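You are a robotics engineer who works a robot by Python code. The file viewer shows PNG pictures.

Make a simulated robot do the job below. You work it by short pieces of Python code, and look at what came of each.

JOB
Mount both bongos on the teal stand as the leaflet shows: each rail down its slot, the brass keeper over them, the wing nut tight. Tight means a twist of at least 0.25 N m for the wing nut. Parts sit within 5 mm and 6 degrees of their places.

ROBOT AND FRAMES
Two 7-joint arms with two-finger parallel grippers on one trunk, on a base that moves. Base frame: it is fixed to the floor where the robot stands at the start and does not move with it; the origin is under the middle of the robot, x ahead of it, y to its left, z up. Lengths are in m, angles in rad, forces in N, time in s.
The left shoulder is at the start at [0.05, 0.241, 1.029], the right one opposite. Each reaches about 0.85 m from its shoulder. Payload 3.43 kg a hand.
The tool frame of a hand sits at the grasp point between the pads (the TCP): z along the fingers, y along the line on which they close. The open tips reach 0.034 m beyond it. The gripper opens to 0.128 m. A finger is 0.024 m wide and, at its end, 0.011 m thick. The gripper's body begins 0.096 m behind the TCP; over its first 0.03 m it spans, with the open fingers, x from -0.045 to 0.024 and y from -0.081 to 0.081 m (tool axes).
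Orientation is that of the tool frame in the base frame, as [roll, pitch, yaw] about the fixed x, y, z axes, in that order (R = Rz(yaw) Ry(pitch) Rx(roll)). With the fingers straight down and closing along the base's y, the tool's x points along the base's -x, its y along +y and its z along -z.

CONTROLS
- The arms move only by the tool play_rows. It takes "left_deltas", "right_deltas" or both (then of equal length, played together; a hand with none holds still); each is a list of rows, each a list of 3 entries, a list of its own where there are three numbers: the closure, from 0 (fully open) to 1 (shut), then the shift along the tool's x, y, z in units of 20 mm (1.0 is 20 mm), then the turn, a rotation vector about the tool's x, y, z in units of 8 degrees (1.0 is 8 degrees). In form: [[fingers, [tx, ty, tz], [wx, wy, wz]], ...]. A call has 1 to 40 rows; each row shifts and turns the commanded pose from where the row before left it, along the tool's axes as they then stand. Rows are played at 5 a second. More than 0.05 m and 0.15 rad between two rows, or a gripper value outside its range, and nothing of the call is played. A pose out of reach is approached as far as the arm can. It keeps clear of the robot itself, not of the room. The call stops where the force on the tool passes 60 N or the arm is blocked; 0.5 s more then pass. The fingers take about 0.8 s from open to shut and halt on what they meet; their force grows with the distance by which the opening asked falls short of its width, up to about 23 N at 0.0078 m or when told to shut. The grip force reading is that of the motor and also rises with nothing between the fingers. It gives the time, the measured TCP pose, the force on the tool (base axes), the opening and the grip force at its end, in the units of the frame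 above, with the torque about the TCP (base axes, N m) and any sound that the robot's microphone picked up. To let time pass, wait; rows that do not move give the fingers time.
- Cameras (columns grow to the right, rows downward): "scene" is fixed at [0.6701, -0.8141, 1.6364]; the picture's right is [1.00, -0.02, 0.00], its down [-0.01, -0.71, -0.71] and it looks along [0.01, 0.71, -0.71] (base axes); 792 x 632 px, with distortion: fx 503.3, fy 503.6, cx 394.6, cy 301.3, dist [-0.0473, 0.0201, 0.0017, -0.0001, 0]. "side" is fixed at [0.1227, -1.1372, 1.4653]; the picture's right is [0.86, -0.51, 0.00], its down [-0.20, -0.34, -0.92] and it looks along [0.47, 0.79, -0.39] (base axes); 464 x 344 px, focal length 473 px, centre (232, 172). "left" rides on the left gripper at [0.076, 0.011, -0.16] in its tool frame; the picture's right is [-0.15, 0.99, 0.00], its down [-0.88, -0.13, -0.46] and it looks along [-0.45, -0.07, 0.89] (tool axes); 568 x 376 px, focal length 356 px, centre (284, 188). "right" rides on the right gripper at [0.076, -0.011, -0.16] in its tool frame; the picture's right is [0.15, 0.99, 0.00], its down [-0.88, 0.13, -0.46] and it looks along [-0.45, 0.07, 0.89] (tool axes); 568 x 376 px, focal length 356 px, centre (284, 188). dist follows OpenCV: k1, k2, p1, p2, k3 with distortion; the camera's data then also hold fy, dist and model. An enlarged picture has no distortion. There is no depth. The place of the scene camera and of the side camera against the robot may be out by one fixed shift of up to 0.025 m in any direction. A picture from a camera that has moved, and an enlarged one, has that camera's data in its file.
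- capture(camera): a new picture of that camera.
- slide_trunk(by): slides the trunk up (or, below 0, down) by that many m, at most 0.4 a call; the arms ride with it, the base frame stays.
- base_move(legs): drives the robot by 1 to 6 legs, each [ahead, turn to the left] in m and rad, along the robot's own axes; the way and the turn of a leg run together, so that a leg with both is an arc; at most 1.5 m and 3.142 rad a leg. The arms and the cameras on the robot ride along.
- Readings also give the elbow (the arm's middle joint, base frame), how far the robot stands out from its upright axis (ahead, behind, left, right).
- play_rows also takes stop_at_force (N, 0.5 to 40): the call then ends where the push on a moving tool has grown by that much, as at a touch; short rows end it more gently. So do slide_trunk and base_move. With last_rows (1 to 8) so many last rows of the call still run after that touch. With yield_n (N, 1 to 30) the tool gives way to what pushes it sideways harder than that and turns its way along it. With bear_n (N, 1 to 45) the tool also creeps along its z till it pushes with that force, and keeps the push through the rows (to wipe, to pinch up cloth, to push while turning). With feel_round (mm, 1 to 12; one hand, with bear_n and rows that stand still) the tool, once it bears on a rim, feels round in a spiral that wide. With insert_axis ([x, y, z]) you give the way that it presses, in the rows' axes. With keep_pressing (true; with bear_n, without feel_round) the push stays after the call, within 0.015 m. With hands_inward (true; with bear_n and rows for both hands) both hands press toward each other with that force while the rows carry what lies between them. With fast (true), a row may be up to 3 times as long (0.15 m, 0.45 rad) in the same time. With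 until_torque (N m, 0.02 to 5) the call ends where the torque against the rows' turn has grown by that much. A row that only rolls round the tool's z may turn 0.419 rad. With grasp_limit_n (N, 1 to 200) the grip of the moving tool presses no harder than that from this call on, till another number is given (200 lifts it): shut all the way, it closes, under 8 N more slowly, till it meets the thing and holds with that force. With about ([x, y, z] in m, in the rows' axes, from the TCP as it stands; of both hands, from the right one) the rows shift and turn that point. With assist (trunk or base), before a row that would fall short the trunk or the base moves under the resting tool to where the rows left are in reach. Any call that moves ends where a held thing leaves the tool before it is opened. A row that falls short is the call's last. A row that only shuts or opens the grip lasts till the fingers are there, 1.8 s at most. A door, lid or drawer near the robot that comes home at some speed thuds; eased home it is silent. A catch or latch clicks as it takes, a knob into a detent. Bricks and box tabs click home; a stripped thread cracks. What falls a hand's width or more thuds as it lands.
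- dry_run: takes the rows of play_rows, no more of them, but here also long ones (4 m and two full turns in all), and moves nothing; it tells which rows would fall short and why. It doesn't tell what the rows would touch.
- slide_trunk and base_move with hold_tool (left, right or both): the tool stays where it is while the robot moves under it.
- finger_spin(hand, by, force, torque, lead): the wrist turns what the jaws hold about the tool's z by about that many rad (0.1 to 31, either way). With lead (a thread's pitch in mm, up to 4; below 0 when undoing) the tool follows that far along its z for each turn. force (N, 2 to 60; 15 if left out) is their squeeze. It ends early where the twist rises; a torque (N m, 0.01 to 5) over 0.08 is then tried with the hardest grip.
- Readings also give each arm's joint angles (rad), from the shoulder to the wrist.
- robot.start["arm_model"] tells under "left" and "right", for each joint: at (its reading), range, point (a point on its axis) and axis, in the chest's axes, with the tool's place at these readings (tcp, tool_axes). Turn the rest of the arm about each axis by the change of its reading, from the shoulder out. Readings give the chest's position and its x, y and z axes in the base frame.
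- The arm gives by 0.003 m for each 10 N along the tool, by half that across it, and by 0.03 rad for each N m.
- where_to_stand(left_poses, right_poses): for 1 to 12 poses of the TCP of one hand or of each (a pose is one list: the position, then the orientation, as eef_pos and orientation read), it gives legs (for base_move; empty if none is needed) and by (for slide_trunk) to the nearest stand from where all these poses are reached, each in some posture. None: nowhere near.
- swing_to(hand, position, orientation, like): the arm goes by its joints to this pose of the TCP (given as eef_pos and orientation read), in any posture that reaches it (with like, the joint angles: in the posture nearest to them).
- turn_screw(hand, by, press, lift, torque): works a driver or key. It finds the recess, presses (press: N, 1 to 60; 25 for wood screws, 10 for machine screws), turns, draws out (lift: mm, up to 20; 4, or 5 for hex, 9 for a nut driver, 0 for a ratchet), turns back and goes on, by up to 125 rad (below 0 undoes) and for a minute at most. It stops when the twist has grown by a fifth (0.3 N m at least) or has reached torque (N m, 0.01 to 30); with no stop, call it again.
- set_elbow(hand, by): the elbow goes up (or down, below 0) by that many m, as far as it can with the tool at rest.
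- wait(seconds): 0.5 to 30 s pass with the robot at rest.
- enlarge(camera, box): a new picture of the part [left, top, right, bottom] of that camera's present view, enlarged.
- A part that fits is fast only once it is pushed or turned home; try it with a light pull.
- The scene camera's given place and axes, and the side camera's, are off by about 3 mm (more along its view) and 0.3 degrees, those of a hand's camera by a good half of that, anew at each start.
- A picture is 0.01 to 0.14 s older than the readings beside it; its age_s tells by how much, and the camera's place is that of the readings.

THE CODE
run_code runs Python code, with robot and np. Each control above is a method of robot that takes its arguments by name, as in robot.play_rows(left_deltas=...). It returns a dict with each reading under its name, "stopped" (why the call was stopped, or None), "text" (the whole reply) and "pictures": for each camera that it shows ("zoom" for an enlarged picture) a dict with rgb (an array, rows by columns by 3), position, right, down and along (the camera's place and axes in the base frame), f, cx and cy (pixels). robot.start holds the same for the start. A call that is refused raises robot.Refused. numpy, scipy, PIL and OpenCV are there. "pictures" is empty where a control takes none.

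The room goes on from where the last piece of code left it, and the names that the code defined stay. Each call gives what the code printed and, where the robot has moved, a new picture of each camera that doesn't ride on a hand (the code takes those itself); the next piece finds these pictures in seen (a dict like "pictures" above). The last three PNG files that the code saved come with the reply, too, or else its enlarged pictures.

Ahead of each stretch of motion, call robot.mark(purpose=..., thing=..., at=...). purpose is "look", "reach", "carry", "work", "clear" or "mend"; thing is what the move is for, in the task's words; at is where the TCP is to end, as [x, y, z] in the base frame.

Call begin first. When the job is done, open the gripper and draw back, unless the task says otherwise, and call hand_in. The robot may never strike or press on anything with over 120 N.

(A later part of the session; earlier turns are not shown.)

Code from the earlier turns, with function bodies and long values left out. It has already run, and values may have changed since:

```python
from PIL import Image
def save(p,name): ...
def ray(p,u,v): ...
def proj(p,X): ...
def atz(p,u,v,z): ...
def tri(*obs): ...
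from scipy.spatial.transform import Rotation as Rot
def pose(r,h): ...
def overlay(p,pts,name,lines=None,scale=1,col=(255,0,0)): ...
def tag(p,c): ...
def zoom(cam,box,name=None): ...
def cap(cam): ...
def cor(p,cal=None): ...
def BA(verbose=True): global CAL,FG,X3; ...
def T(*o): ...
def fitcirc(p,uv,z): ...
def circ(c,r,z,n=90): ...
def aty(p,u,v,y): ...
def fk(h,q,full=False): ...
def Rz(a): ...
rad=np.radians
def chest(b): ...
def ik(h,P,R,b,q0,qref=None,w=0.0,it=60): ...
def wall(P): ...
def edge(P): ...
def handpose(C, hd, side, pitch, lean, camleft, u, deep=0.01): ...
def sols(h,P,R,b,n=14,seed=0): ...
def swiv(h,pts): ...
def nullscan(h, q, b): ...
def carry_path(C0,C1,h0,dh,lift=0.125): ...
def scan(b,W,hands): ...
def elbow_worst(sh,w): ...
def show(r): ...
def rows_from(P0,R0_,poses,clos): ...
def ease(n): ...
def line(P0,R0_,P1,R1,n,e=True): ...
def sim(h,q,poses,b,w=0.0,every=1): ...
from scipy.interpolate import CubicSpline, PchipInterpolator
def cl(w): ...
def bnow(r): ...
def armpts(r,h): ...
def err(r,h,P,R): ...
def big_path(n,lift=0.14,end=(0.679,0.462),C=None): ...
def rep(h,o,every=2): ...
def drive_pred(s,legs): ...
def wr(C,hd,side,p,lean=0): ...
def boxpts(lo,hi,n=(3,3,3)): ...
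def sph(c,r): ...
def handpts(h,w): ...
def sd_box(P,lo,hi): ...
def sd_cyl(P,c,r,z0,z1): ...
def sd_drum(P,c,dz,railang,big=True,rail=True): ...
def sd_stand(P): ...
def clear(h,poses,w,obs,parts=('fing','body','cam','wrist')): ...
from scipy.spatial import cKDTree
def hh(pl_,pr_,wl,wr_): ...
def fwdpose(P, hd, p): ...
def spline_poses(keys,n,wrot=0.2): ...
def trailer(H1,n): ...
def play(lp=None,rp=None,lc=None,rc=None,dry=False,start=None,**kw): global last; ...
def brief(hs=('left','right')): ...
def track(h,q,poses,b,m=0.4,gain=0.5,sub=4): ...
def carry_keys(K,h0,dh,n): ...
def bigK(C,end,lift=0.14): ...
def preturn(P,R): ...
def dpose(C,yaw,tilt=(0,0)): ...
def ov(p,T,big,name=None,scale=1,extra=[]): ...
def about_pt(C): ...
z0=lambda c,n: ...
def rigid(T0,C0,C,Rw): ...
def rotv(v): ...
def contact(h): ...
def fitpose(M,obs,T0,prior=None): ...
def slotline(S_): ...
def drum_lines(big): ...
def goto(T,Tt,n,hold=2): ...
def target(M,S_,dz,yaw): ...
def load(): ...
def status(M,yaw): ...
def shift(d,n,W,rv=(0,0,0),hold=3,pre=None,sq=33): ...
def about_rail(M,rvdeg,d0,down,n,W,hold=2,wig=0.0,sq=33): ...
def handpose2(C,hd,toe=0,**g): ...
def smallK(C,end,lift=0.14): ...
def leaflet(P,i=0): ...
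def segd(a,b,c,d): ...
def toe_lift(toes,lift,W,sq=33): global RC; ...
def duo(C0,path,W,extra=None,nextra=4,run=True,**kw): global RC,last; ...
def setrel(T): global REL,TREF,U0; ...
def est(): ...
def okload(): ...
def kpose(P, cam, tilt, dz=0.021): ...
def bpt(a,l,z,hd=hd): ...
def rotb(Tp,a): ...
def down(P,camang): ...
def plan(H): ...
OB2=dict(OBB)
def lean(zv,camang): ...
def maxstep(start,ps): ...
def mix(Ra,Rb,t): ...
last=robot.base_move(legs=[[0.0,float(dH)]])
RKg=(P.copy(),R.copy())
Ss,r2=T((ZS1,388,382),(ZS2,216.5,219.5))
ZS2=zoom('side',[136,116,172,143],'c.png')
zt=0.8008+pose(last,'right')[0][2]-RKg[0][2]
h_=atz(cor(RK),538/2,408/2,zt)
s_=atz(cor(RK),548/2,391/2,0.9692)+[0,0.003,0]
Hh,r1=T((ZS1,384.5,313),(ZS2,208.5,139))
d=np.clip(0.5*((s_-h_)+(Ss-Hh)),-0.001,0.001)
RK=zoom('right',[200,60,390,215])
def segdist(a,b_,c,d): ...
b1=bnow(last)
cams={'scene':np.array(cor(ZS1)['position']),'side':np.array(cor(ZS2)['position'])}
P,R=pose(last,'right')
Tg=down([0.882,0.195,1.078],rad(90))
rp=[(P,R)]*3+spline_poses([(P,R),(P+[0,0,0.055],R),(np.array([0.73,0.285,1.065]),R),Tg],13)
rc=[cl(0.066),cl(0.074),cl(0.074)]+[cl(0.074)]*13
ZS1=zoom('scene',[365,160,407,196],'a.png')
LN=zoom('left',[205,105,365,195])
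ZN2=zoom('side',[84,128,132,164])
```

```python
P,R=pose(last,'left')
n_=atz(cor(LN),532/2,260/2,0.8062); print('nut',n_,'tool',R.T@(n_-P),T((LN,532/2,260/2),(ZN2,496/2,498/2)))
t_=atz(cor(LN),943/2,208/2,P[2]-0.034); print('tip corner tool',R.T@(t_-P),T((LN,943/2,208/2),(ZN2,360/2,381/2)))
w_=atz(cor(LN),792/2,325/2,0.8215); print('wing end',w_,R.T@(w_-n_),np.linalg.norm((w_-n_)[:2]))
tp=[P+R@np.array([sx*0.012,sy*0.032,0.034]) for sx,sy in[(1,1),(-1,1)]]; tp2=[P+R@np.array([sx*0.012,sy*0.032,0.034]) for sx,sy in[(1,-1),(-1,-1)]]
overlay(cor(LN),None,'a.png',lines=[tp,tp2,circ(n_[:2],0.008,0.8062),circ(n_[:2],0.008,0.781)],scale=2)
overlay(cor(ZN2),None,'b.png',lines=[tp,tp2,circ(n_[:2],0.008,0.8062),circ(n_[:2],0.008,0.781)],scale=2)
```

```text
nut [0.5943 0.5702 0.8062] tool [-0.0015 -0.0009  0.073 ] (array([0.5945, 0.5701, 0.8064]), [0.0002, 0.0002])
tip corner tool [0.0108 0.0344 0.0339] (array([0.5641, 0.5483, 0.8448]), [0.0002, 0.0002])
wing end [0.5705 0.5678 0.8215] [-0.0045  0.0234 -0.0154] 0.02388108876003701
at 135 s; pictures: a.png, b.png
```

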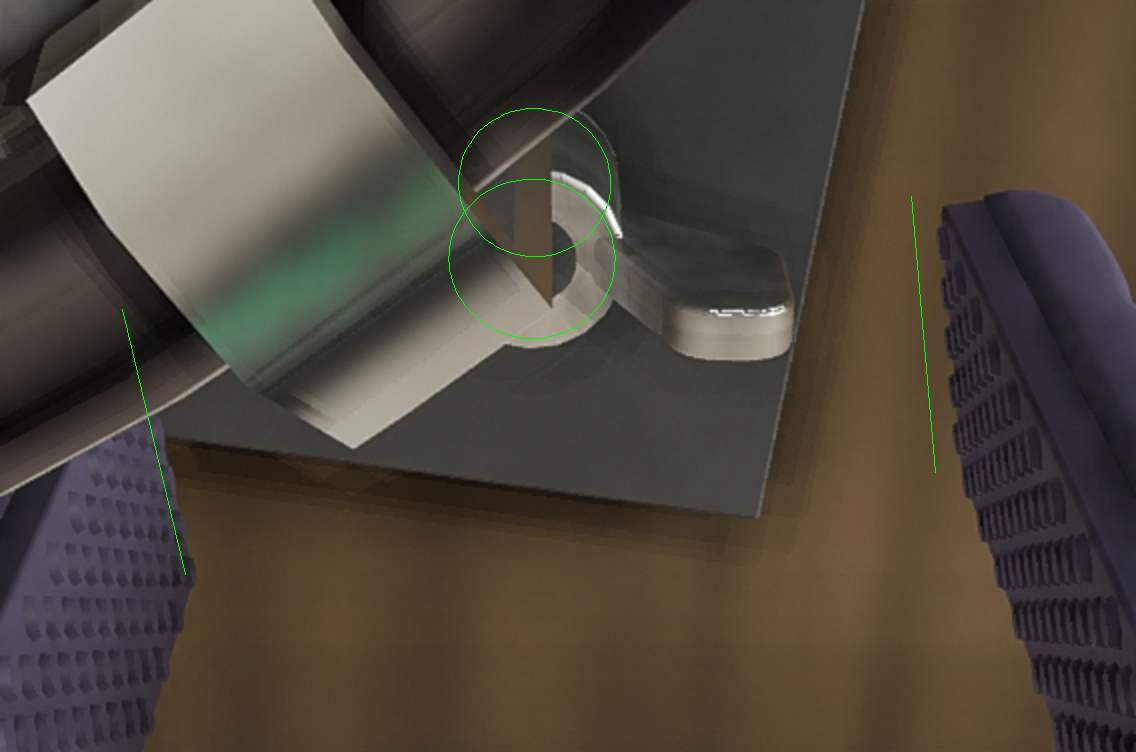

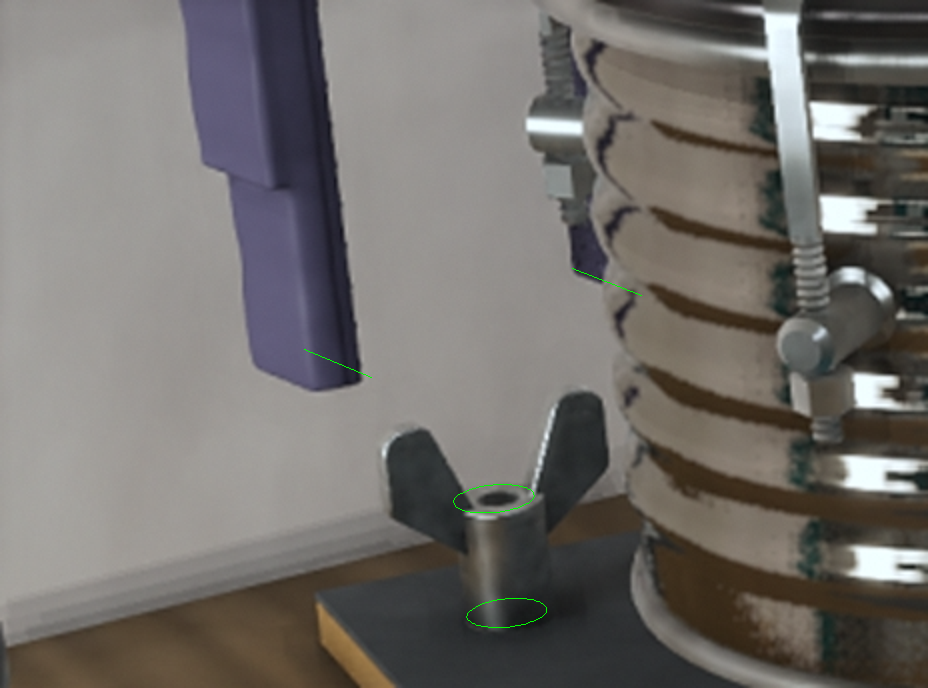

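```python
P,R=pose(last,'left'); d=R@np.array([-0.0013,-0.0018,0]); d[2]=0
Lg=down([P[0]+d[0],P[1]+d[1],0.842],rad(-90+14.5)); print(Lg[0],clear('left',[Lg],0.064,OB2))
lp=[(P+d*t+[0,0,(0.842-P[2])*s],mix(R,Lg[1],t)) for t,s in[(0.5,0.2),(1,0.45),(1,0.7),(1,0.9),(1,1)]]
robot.mark(purpose='reach',thing='wing nut',at=Lg[0].tolist())
play(lp=lp,lc=cl(0.064),stop_at_force=4); brief(('left',)); print(err(last,'left',*Lg))
LN=zoom('left',[205,105,365,195]); overlay(cor(LN),None,'b.png',scale=2); ZN2=zoom('side',[84,128,132,164]); overlay(cor(ZN2),None,'c.png',scale=2)
ZN=zoom('scene',[325,160,375,200],'a.png')
```

```text
[0.595  0.5703 0.842 ] {'fing/big': (0.025, 0), 'body/wall': (0.039, 0), 'body/big': (0.013, 0), 'cam/big': (0.018, 0), 'wrist/wall': (0.027, 0)}
t 137.1 stopped None chest [0.2199, 0.0901, 1.1788]
left [0.5951, 0.5711, 0.8417] F [0.6, -0.2, -0.4] T [-0.01, -0.03, 0.0] w 0.0639 g 0.1 q [1.442, 0.086, -1.707, 0.726, -1.546, 1.374, -1.438] sw 5 wallE 0.098
  > stops so far: 2, the hardest at 66 N
(array([ 0.1,  0.8, -0.3]), array([-0.05, -0.05,  0.16]))
at 137 s; pictures: scene, side, b.png, c.png, a.png
```

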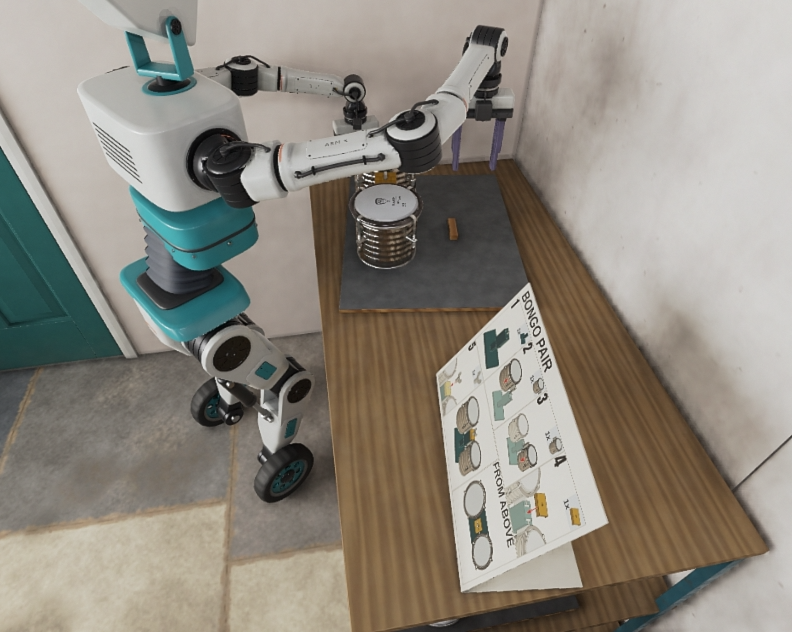

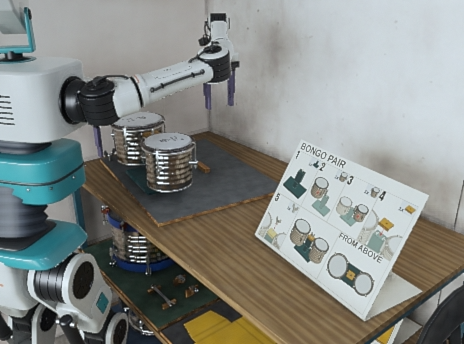

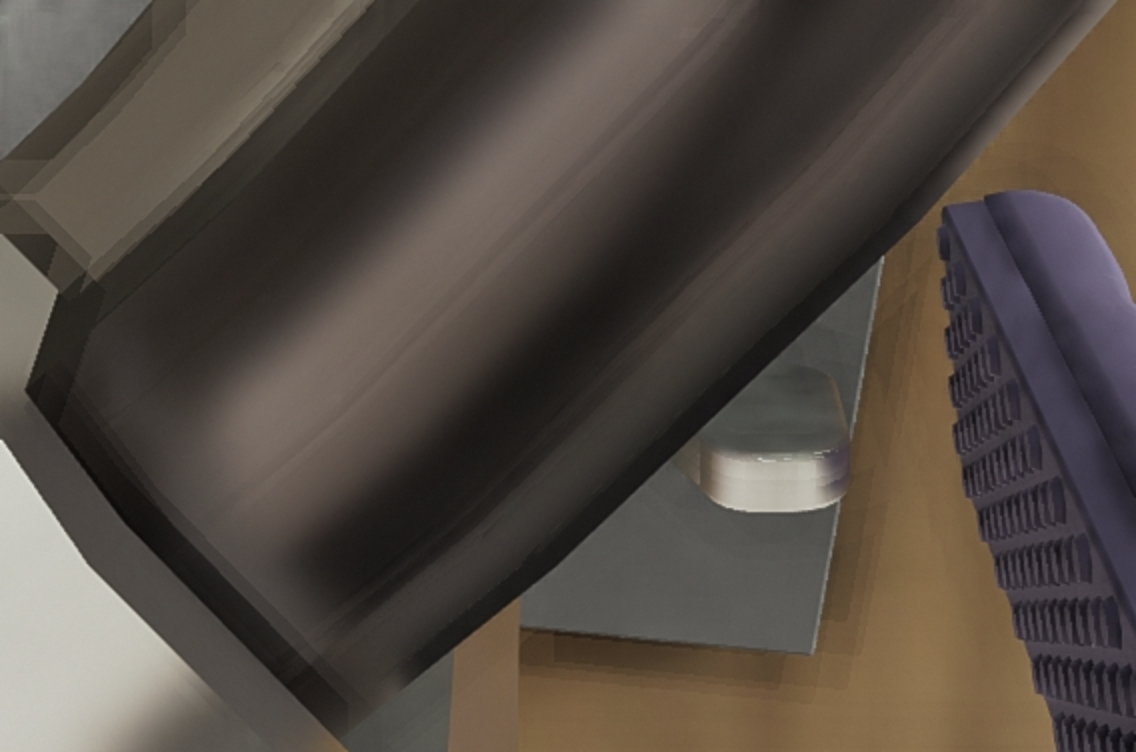

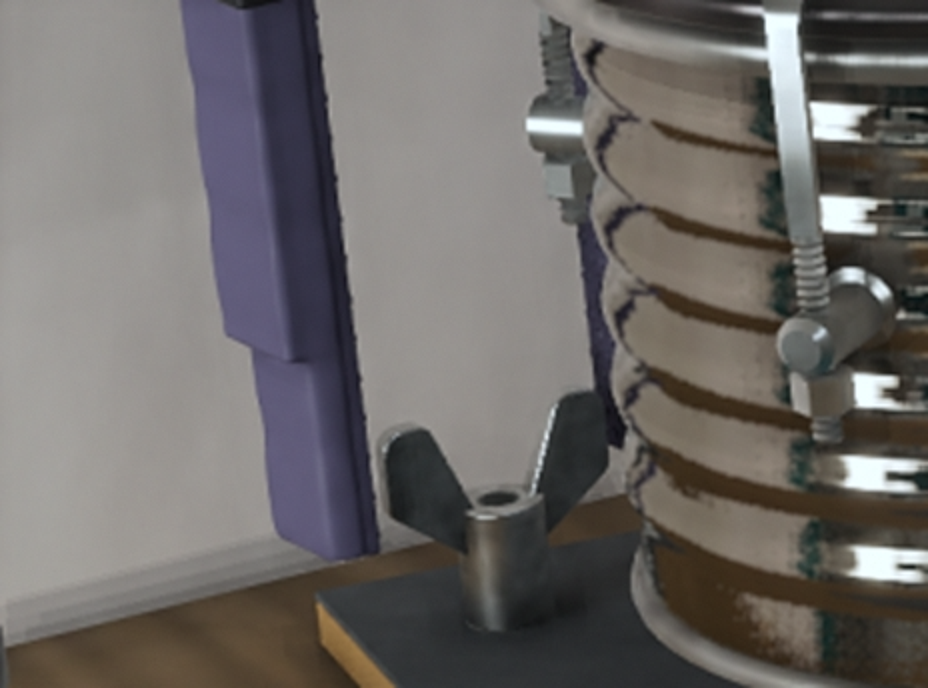

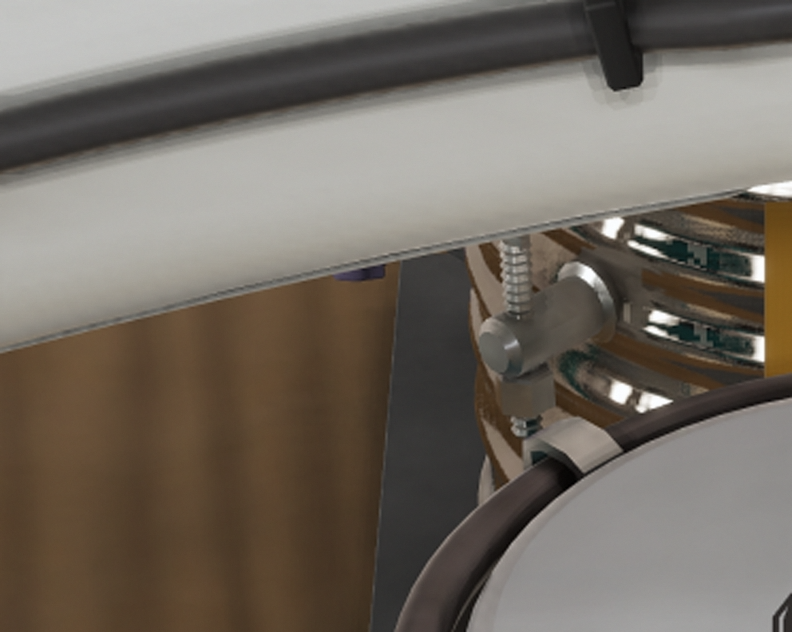

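```python
P,R=pose(last,'left'); w_=atz(cor(LN),851/2,468/2,0.8215); wt=R.T@(w_-P); print('wing end tool',wt,'pad',R.T@(atz(cor(LN),950/2,383/2,0.826)-P))
print('nut tool',R.T@(np.array([0.5944,0.5702,0.8062])-P))
off=wt[1]-0.001-0.0237; print('off',off)
d=R@np.array([0.0005,np.clip(off,-0.001,0.001),0])
play(lp=[(P+d,R)]*5,lc=[cl(0.056),cl(0.051),cl(0.047),cl(0.042),cl(0.036)]); brief(('left',))
LN=zoom('left',[205,105,365,195]); overlay(cor(LN),None,'b.png',scale=2); ZN2=zoom('side',[84,128,132,164]); overlay(cor(ZN2),None,'c.png',scale=2)
```

```text
wing end tool [-0.0032  0.0245  0.0202] pad [0.0045 0.0321 0.0157]
nut tool [0.0007 0.0009 0.0355]
off -0.00019051129116212304
t 139.2 stopped None chest [0.2199, 0.0902, 1.1788]
left [0.595, 0.5709, 0.8418] F [0.9, -1.2, 0.0] T [0.01, -0.04, -0.01] w 0.0468 g 22.5 q [1.44, 0.082, -1.707, 0.723, -1.545, 1.375, -1.438] sw 5 wallE 0.099
  > stops so far: 2, the hardest at 66 N
at 139 s; pictures: scene, side, b.png, c.png
```

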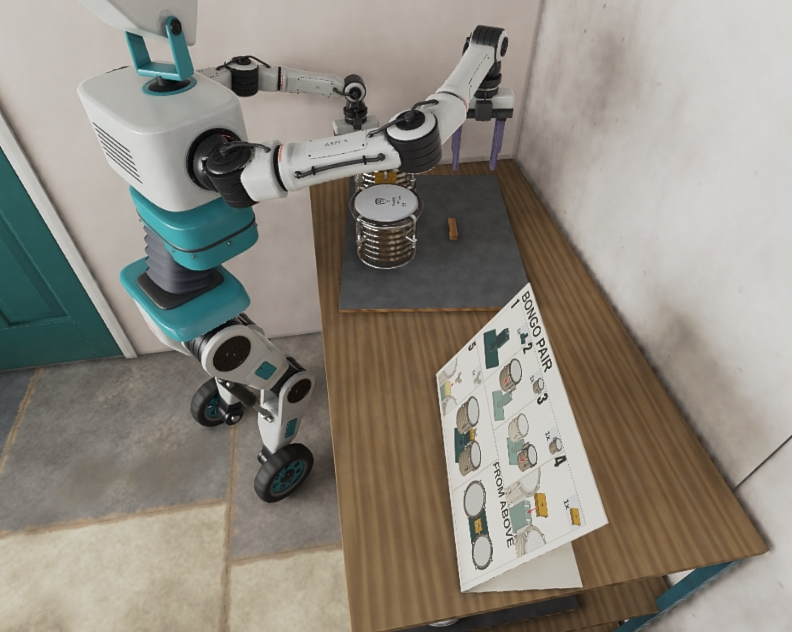

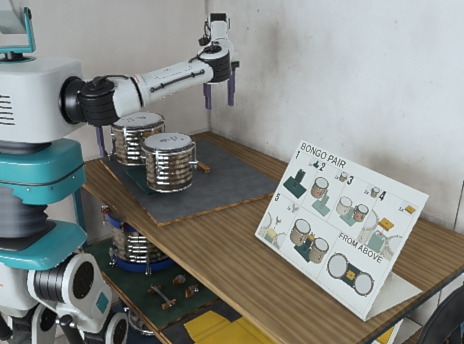

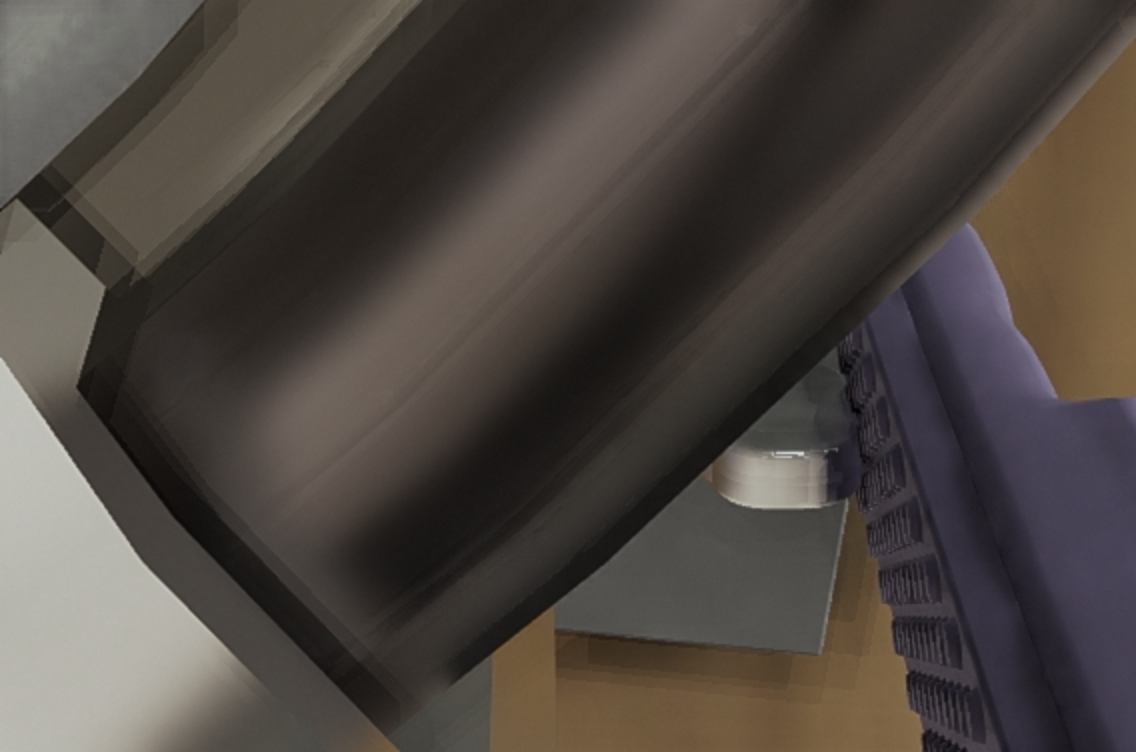

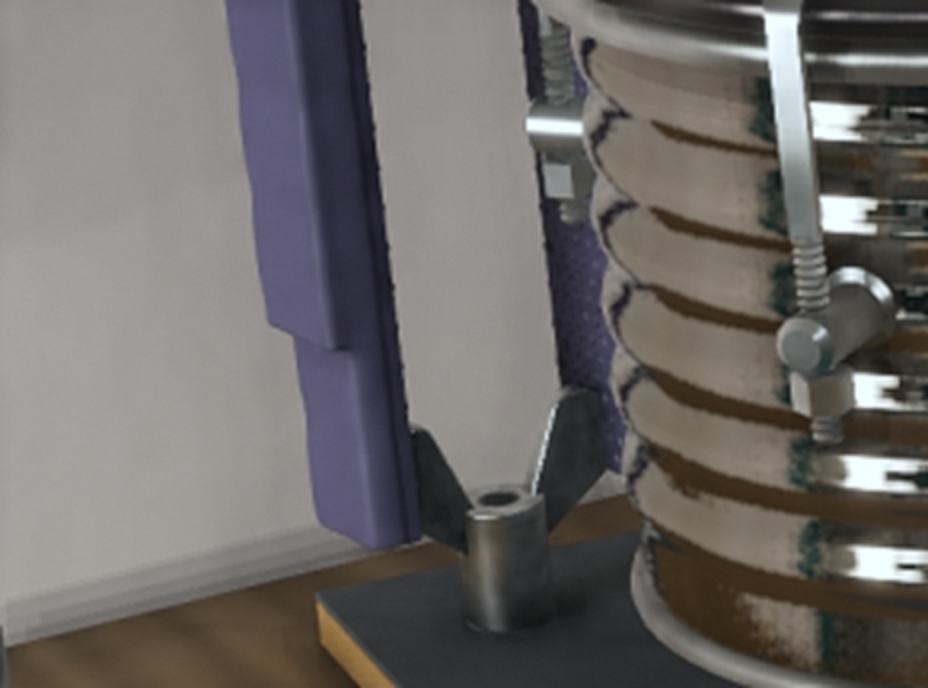

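```python
P,R=pose(last,'left'); NG=(P.copy(),R.copy()); print([l for l in last['text'].split('\n') if 'trunk' in l or 'allow' in l])
up=0.045; b2=list(bnow(last)); b2[3]+=up
def nut_path(P0,a1=90,n=30):
    a0=-75.5
    K=np.array([[P0[0],P0[1],P0[2],a0,0],[P0[0],P0[1]+0.000,0.95,a0,0.035],[P0[0]+0.001,P0[1]-0.001,1.03,a0+2,0.035],[0.612,0.53,1.058,a0+14,0.01],[0.645,0.43,1.06,a0+0.45*(a1-a0),0],[0.672,0.33,1.056,a0+0.85*(a1-a0),0],[0.6785,0.306,1.042,a1,0]])
    s=np.r_[0,np.cumsum(np.linalg.norm(np.diff(K[:,:4]*[1,1,1,0.0026],axis=0),axis=1))]; f=PchipInterpolator(s/s[-1],K)
    return [(k[:3],lean([-k[4],-0.15*k[4],-1],rad(k[3]))) for k in f(ease(n))]
P0=P+[0,0,up]; lp=nut_path(P0); print(maxstep((P0,R),lp))
ol=track('left',last['left_joint angles'],lp,b2,gain=0.3); rep('left',ol,2)
print(clear('left',lp,0.047,OB2))
nutp=np.vstack([boxpts([-.009,-.009,.035],[.009,.009,.061],(3,3,4)),boxpts([-.005,-.024,.015],[.005,.024,.04],(2,5,3))])
print({k:round(min(f(p+nutp@r.T,0).min() for p,r in lp),3) for k,f in OB2.items()})
Pr,Rr_=pose(last,'right'); hr=np.vstack(list(handpts('right',0.074).values()))@Rr_.T+Pr+[0,0,up]; A=armpts(last,'right')+[0,0,up]
hl=np.vstack(list(handpts('left',0.06).values())); tr=cKDTree(hr); tf=cKDTree(A[3]+(A[5]-A[3])*np.linspace(0,1,30)[:,None])
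print([(a,round(tr.query(hl@down([0,0,0],rad(a))[1].T+[0.6785,0.306,1.03])[0].min(),3),round(tf.query(hl@down([0,0,0],rad(a))[1].T+[0.6785,0.306,1.03])[0].min()-0.06,3)) for a in range(-180,121,30)])
```

```text
["left joints allow a turn about the tool's z of: [1.571, -4.363]", 'trunk travel left (down, up): [-0.352, 0.049]']
(np.float64(0.026549181483741503), np.float64(0.17351725812178811))
  e0.000 d0.585 sw   5 wallE 0.099 wallW 0.088 [ 1.46  0.08 -1.7   0.72 -1.54  1.4  -1.44]
  e0.000 d0.585 sw   5 wallE 0.101 wallW 0.088 [ 1.5   0.07 -1.69  0.72 -1.52  1.46 -1.44]
  e0.000 d0.584 sw   5 wallE 0.099 wallW 0.088 [ 1.56  0.08 -1.67  0.73 -1.5   1.53 -1.44]
  e0.000 d0.584 sw   5 wallE 0.099 wallW 0.089 [ 1.64  0.08 -1.65  0.73 -1.47  1.6  -1.42]
  e0.000 d0.584 sw   6 wallE 0.105 wallW 0.099 [ 1.7   0.06 -1.65  0.73 -1.43  1.65 -1.33]
  e0.000 d0.579 sw   8 wallE 0.116 wallW 0.141 [ 1.73  0.02 -1.65  0.79 -1.4   1.64 -1.01]
  e0.000 d0.577 sw   9 wallE 0.129 wallW 0.173 [ 1.75 -0.03 -1.66  0.81 -1.38  1.63 -0.65]
  e0.000 d0.576 sw  10 wallE 0.143 wallW 0.203 [ 1.76 -0.08 -1.67  0.82 -1.36  1.62 -0.26]
  e0.000 d0.577 sw  11 wallE 0.159 wallW 0.233 [ 1.76 -0.13 -1.68  0.81 -1.34  1.61  0.13]
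  e0.000 d0.579 sw  12 wallE 0.177 wallW 0.263 [ 1.77 -0.2  -1.68  0.79 -1.33  1.61  0.49]
  e0.000 d0.582 sw  12 wallE 0.196 wallW 0.292 [ 1.77 -0.26 -1.67  0.76 -1.33  1.6   0.83]
  e0.000 d0.585 sw  13 wallE 0.214 wallW 0.317 [ 1.77 -0.32 -1.67  0.72 -1.32  1.61  1.13]
  e0.000 d0.588 sw  12 wallE 0.229 wallW 0.337 [ 1.77 -0.37 -1.67  0.68 -1.33  1.61  1.4 ]
  e0.001 d0.589 sw   6 wallE 0.236 wallW 0.350 [ 1.72 -0.4  -1.57  0.67 -1.44  1.64  1.64]
  e0.004 d0.587 sw   5 wallE 0.236 wallW 0.357 [ 1.7  -0.4  -1.57  0.7  -1.45  1.62  1.84]
  e0.006 d0.586 sw   5 wallE 0.236 wallW 0.360 [ 1.7  -0.4  -1.57  0.71 -1.46  1.62  1.91]
{'fing/stand': (0.043, 29), 'fing/big': (0.025, 2), 'body/wall': (0.039, 0), 'body/big': (0.029, 0), 'wrist/wall': (0.027, 3)}
{'wall': np.float64(0.078), 'stand': np.float64(0.012), 'big': np.float64(0.024), 'leaf': np.float64(0.469), 'small': np.float64(0.037)}
[(-180, np.float64(0.09), np.float64(0.125)), (-150, np.float64(0.078), np.float64(0.125)), (-120, np.float64(0.079), np.float64(0.126)), (-90, np.float64(0.086), np.float64(0.124)), (-60, np.float64(0.067), np.float64(0.125)), (-30, np.float64(0.043), np.float64(0.121)), (0, np.float64(0.061), np.float64(0.124)), (30, np.float64(0.078), np.float64(0.126)), (60, np.float64(0.079), np.float64(0.125)), (90, np.float64(0.086), np.float64(0.125)), (120, np.float64(0.089), np.float64(0.125))]
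at 139 s; pictures: none, as the robot has not moved
```

```python
bc=np.array([0.2200,0.0900,0]); dH=rad(-8.5)
Hv=down([0.6785,0.306,1.052],rad(90)); Pre=rotb(Hv,-dH); print(Pre[0])
def nut_path(P0,n=33):
    a0=-75.5; a1=90-np.degrees(dH)
    K=np.array([[P0[0],P0[1],P0[2],a0,0],[P0[0],P0[1],0.95,a0,0.035],[P0[0]+0.001,P0[1]-0.001,1.03,a0+2,0.035],[0.610,0.53,1.056,a0+16,0.01],[0.632,0.44,1.058,a0+0.55*(a1-a0),0],[*Pre[0],a1,0]])
    s=np.r_[0,np.cumsum(np.linalg.norm(np.diff(K[:,:4]*[1,1,1,0.0020],axis=0),axis=1))]; f=PchipInterpolator(s/s[-1],K)
    t=np.arange(1,n+1)/n; t=0.35*(t*t*(3-2*t))+0.65*t
    return [(k[:3],lean([-k[4],-0.15*k[4],-1],rad(k[3]))) for k in f(t)]
lp=nut_path(P0,36); ms=maxstep((P0,R),lp); print(ms)
ol=track('left',last['left_joint angles'],lp,b2,gain=0.3); rep('left',ol,5); print(clear('left',lp,0.047,OB2),{k:round(min(f(p+nutp@r.T,0).min() for p,r in lp),3) for k,f in OB2.items()})
assert ms[1]<0.149 and max(o[1] for o in ol)<0.001
robot.mark(purpose='carry',thing='wing nut',at=[0.6785,0.306,1.03])
last=robot.slide_trunk(by=up); brief()
ZN2=zoom('side',[84,116,132,164]); overlay(cor(ZN2),None,'c.png',scale=2)
lp=nut_path(pose(last,'left')[0],36); print(maxstep(pose(last,'left'),lp),play(lp=lp,lc=cl(0.036),dry=True))
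```

```text
[0.6415 0.3714 1.052 ]
(np.float64(0.018302471083355476), np.float64(0.14959681958139373))
  e0.000 d0.585 sw   5 wallE 0.099 wallW 0.088 [ 1.46  0.08 -1.7   0.72 -1.54  1.4  -1.44]
  e0.000 d0.584 sw   5 wallE 0.099 wallW 0.088 [ 1.56  0.08 -1.67  0.73 -1.5   1.53 -1.43]
  e0.000 d0.585 sw   6 wallE 0.103 wallW 0.092 [ 1.69  0.06 -1.65  0.72 -1.44  1.64 -1.38]
  e0.000 d0.574 sw   9 wallE 0.116 wallW 0.155 [ 1.74  0.02 -1.67  0.84 -1.38  1.62 -0.74]
  e0.000 d0.569 sw  11 wallE 0.132 wallW 0.199 [ 1.77 -0.04 -1.69  0.88 -1.34  1.6   0.07]
  e0.000 d0.565 sw  13 wallE 0.147 wallW 0.238 [ 1.78 -0.09 -1.71  0.91 -1.31  1.58  0.84]
  e0.000 d0.563 sw  14 wallE 0.161 wallW 0.270 [ 1.79 -0.14 -1.71  0.93 -1.29  1.57  1.51]
  e0.000 d0.562 sw  15 wallE 0.171 wallW 0.292 [ 1.79 -0.18 -1.71  0.94 -1.29  1.56  2.05]
{'fing/big': (0.025, 2), 'body/wall': (0.039, 0), 'body/big': (0.029, 0), 'wrist/wall': (0.027, 4)} {'wall': np.float64(0.078), 'stand': np.float64(0.051), 'big': np.float64(0.019), 'leaf': np.float64(0.542), 'small': np.float64(0.089)}
Traceback (most recent call last):
  File "code108", line 11, in <module>
    assert ms[1]<0.149 and max(o[1] for o in ol)<0.001
           ^^^^^^^^^^^^^^^^^^^^^^^^^^^^^^^^^^^^^^^^^^^
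AssertionError
at 139 s; pictures: none, as the robot has not moved
```

```python
robot.mark(purpose='carry',thing='wing nut',at=[0.6785,0.306,1.03])
last=robot.slide_trunk(by=up); brief()
ZN2=zoom('side',[84,116,132,164]); overlay(cor(ZN2),None,'c.png',scale=2)
lp=nut_path(pose(last,'left')[0],38); ms=maxstep(pose(last,'left'),lp); txt=play(lp=lp,lc=cl(0.036),dry=True); print(ms,txt)
Pn=pose(last,'left')[0]
if last['stopped'] is None and 'every row' in txt and ms[1]<0.149 and abs(last['left_gripper_width']-0.0468)<0.002 and np.linalg.norm(Pn[:2]-NG[0][:2])<0.004:
    play(lp=lp,lc=cl(0.036)); brief(); print(err(last,'left',*lp[-1]))
    cL_=cap('left'); Image.fromarray(cL_['rgb']).resize((1136,752),Image.BICUBIC).save('b.png')
```

```text
t 140.4 stopped None chest [0.2196, 0.0898, 1.2231]
left [0.5957, 0.5724, 0.8856] F [-1.7, 1.5, -0.7] T [0.01, 0.0, 0.01] w 0.0468 g 22.0 q [1.442, 0.084, -1.707, 0.726, -1.545, 1.375, -1.436] sw 5 wallE 0.099
right [0.8824, 0.1943, 1.1227] F [1.1, 0.2, -0.1] T [-0.05, 0.02, -0.04] w 0.0739 g 0.1 q [1.85, 0.831, -1.593, 1.141, -1.477, 1.812, -0.482] sw -3 wallE 0.726
  > stops so far: 2, the hardest at 66 N
(np.float64(0.017033403642635257), np.float64(0.1425450329252689)) every row is in reach
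t 148.4 stopped None chest [0.2189, 0.089, 1.2248]
left [0.64, 0.3689, 1.0543] F [-0.7, 0.1, -0.4] T [0.0, 0.0, 0.0] w 0.0468 g 22.2 q [1.792, -0.176, -1.705, 0.944, -1.293, 1.562, 2.047] sw 14 wallE 0.172
right [0.8821, 0.1943, 1.1232] F [-1.1, -0.2, -1.3] T [-0.01, -0.02, 0.01] w 0.0739 g 0.1 q [1.848, 0.831, -1.593, 1.141, -1.477, 1.812, -0.482] sw -3 wallE 0.726
  > stops so far: 2, the hardest at 66 N
(array([-1.5, -2.5,  2.3]), array([-0.01,  0.09, -0.3 ]))
at 148 s; pictures: scene, side, c.png, b.png
```

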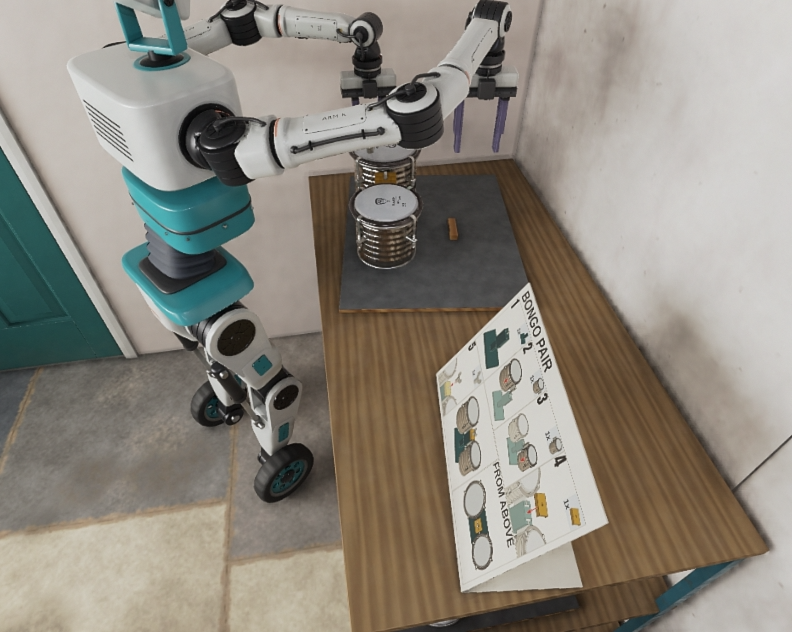

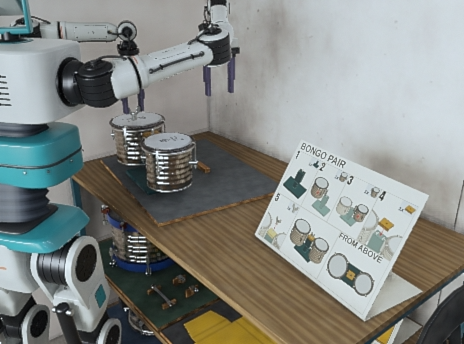

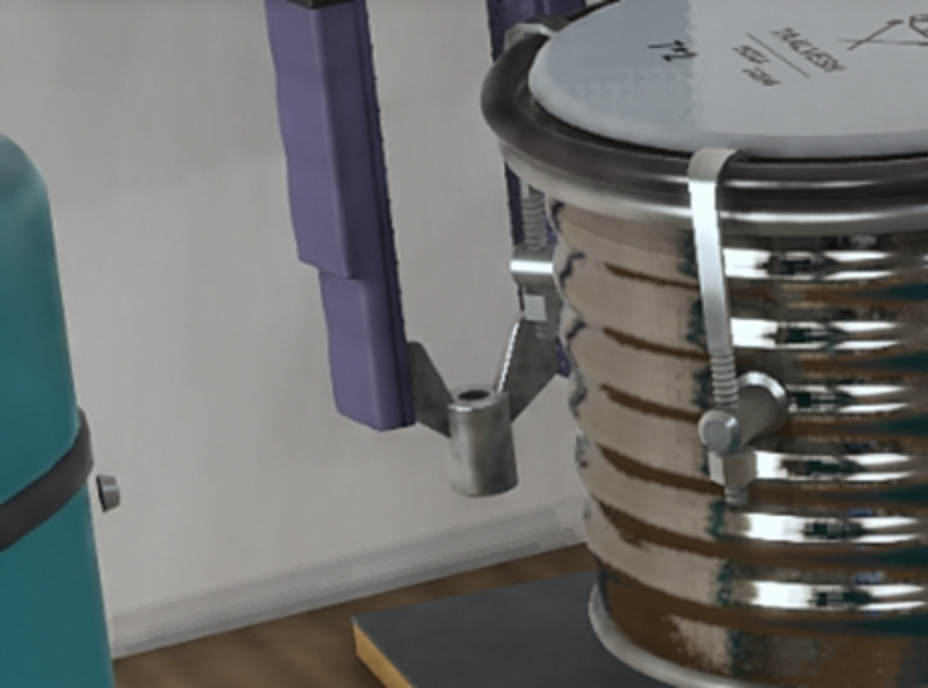

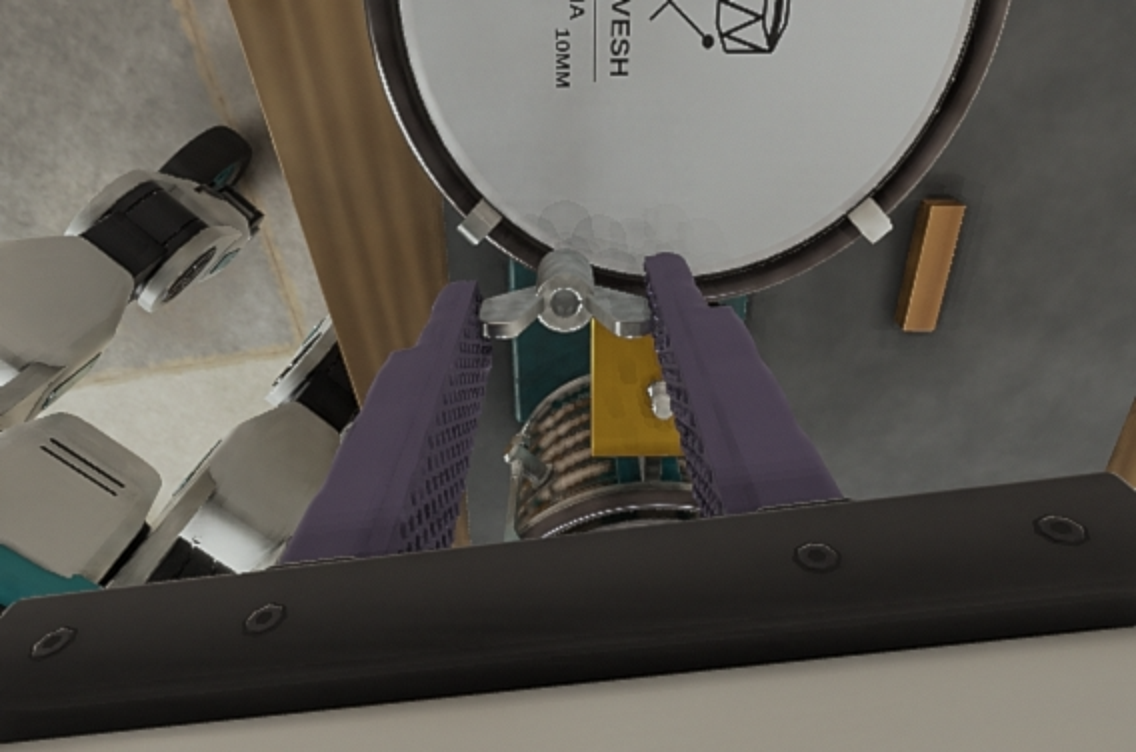

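```python
P=pose(last,'left')[0]; c=np.array(last['chest position'])[:2]
dH=np.arctan2(0.306-c[1],0.6785-c[0])-np.arctan2(P[1]-c[1],P[0]-c[0]); print(np.degrees(dH))
last=robot.base_move(legs=[[0.0,float(dH)]],hold_tool='right'); brief(); print(np.degrees(bnow(last)[2]))
LN=zoom('left',[205,100,365,206]); overlay(cor(LN),None,'b.png',scale=2)
ZS1=zoom('scene',[362,145,410,187],'a.png'); ZS2=zoom('side',[132,104,176,140]); overlay(cor(ZS2),None,'c.png',scale=2)
```

```text
-8.337174061964465
t 150.5 stopped None chest [0.219, 0.0889, 1.2248]
left [0.6763, 0.3067, 1.0542] F [0.4, -0.4, -0.1] T [0.01, 0.02, -0.01] w 0.0468 g 22.7 q [1.791, -0.178, -1.705, 0.944, -1.295, 1.562, 2.053] sw 14 wallE 0.202
right [0.8795, 0.1969, 1.123] F [0.4, 0.3, 0.1] T [0.02, 0.0, -0.02] w 0.0739 g 0.1 q [1.817, 0.541, -1.581, 0.894, -1.482, 1.794, -0.583] sw -1 wallE 0.704
  > stops so far: 2, the hardest at 66 N
35.90268200521502
at 150 s; pictures: scene, side, b.png, a.png, c.png
```

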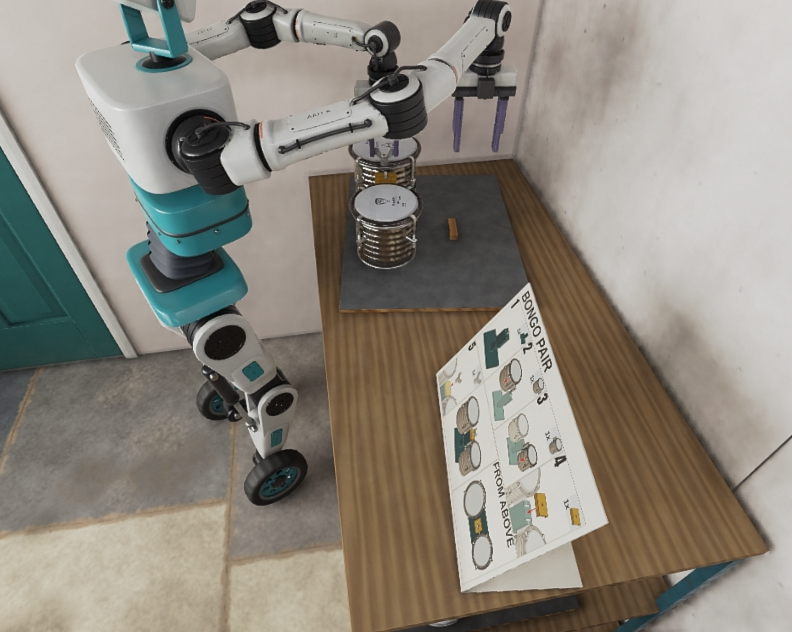

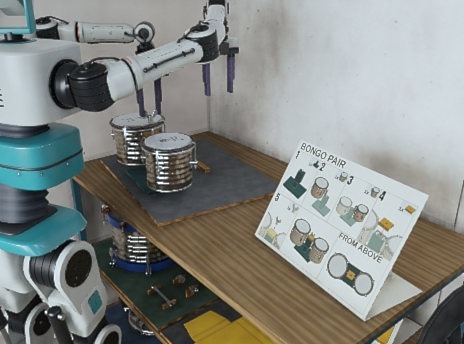

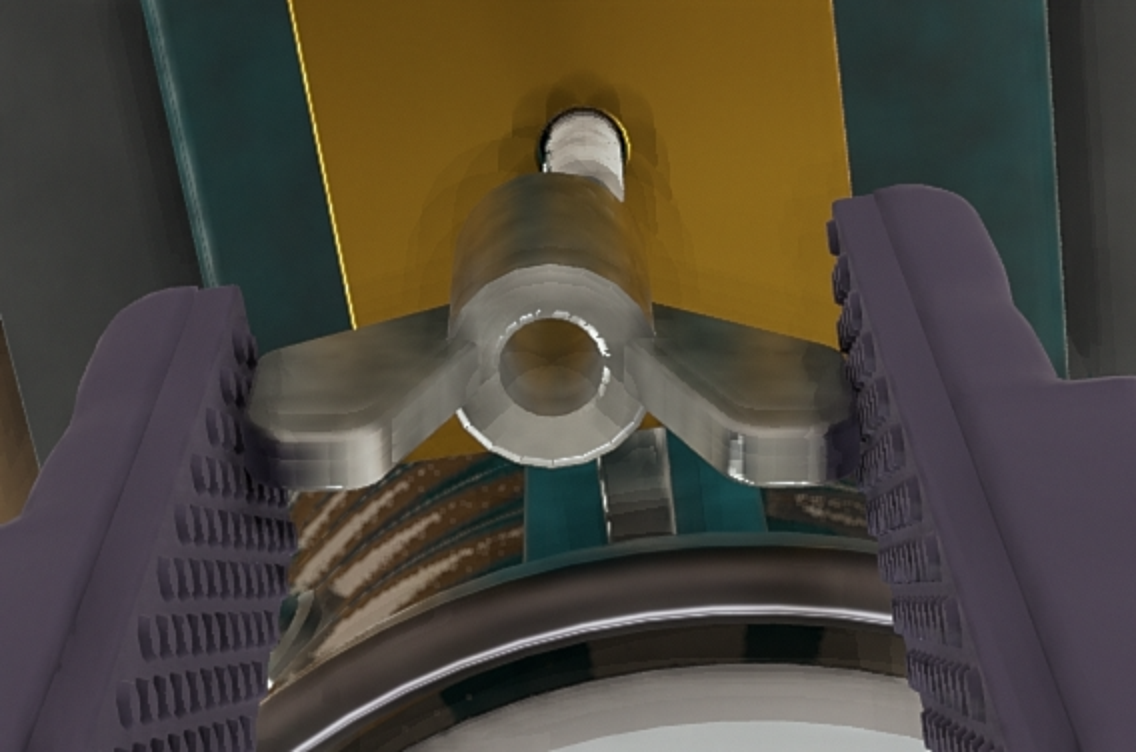

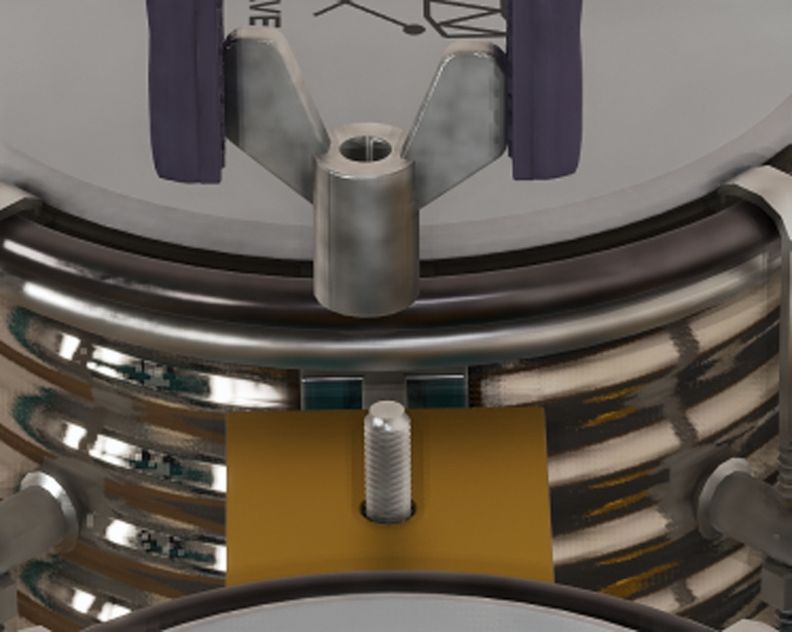

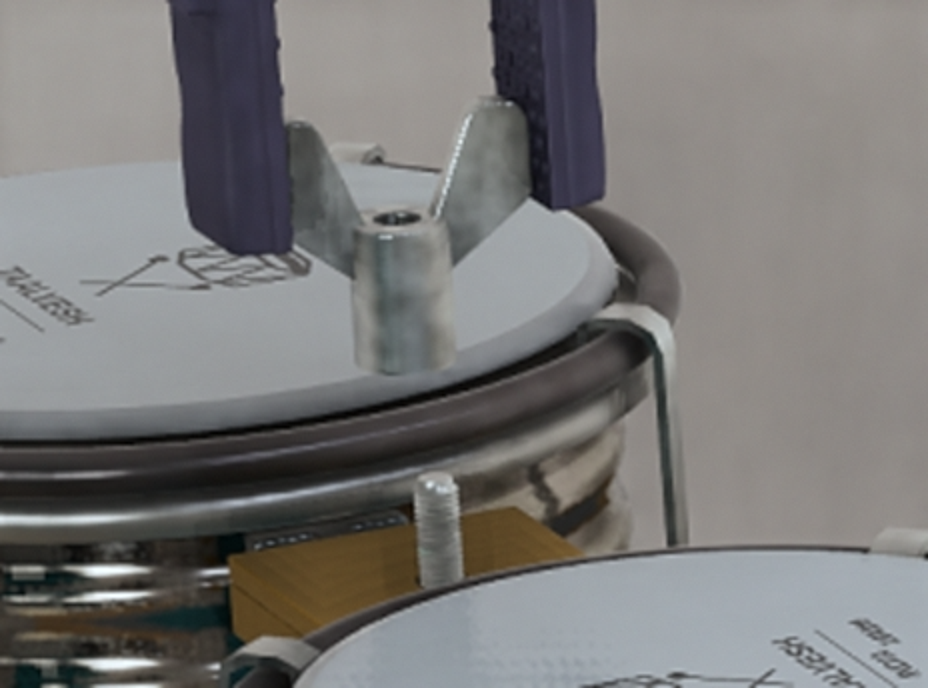

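```python
P,R=pose(last,'left')
Nt=T((ZS1,366,148),(ZS2,396/2,218/2)); Nb=T((ZS1,366.5,291.5),(ZS2,405.5/2,361/2)); Ss=T((ZS1,387,409),(ZS2,436/2,479/2)); print(Nt,Nb,Ss,sep='\n')
Nt3=T((ZS1,366,148),(ZS2,396/2,218/2),(LN,553/2,366/2)); Nb3=T((ZS1,366.5,291.5),(ZS2,405.5/2,361/2),(LN,549/2,260/2)); print(Nt3,Nb3)
nt=atz(cor(LN),553/2,366/2,P[2]-0.0356); nb=atz(cor(LN),549/2,260/2,P[2]-0.0608); hk=atz(cor(LN),584/2,152/2,0.9495); print('left cam',nt,nb,hk,hk-nb)
print('scene',atz(cor(ZS1),366,148,P[2]-0.0356),atz(cor(ZS1),366.5,291.5,P[2]-0.0608),atz(cor(ZS1),387,409,0.9692),atz(cor(ZS1),388,511,0.9495))
print('fixed',Ss[0]-Nb[0],'TCP',P,np.degrees(Rot.from_matrix(R@down(P,rad(90))[1].T).as_rotvec()))
L=[circ(nb[:2],0.0087,nb[2]),circ(nt[:2],0.0087,nt[2]),circ(hk[:2],0.0047,hk[2])]
overlay(cor(LN),None,'a.png',lines=L,scale=2)
```

```text
(array([0.6759, 0.3075, 1.0174]), [0.0002, 0.0002])
(array([0.6755, 0.3069, 0.9913]), [0.0002, 0.0002])
(array([0.6788, 0.3054, 0.9694]), [0.0001, 0.0001])
(array([0.6763, 0.3081, 1.0172]), [0.0004, 0.0003, 0.0005]) (array([0.676 , 0.3083, 0.9907]), [0.0005, 0.0004, 0.0004])
left cam [0.6769 0.3086 1.0186] [0.6765 0.3092 0.9934] [0.6795 0.306  0.9495] [ 0.003  -0.0033 -0.0439]
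scene [0.676  0.3051 1.0186] [0.6757 0.3028 0.9934] [0.6788 0.306  0.9692] [0.6787 0.3058 0.9495]
fixed [ 0.0033 -0.0015 -0.0218] TCP [0.6763 0.3067 1.0542] [0.057  0.2059 0.1837]
at 150 s; pictures: a.png
```

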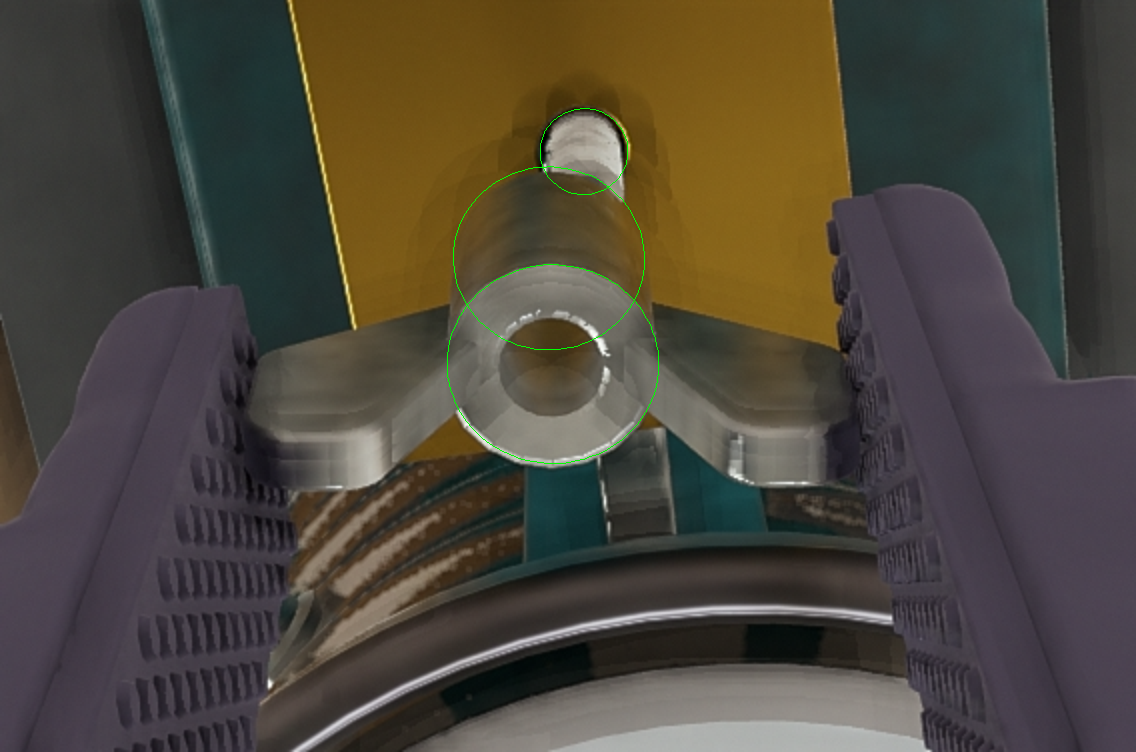

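```python
P,R=pose(last,'left'); Tg=down(P+[0.0029,-0.0020,-0.0195],rad(90))
robot.mark(purpose='carry',thing='wing nut',at=[0.679,0.305,1.03])
play(lp=line(P,R,*Tg,4),lc=cl(0.036)); brief(('left',)); print(err(last,'left',*Tg))
LN=zoom('left',[245,105,325,175]); overlay(cor(LN),None,'b.png',scale=2)
ZS1=zoom('scene',[371,155,401,182],'a.png'); ZS2=zoom('side',[141,113,167,137]); overlay(cor(ZS2),None,'c.png',scale=2)
```

```text
t 151.5 stopped None chest [0.219, 0.089, 1.2248]
left [0.6787, 0.3042, 1.0332] F [0.2, 1.3, -0.8] T [0.01, -0.01, 0.02] w 0.0468 g 22.1 q [1.758, -0.192, -1.724, 0.932, -1.311, 1.534, 2.051] sw 14 wallE 0.206
  > stops so far: 2, the hardest at 66 N
(array([-0.5, -0.5, -1.5]), array([0.06, 0.21, 0.18]))
at 152 s; pictures: scene, side, b.png, a.png, c.png
```

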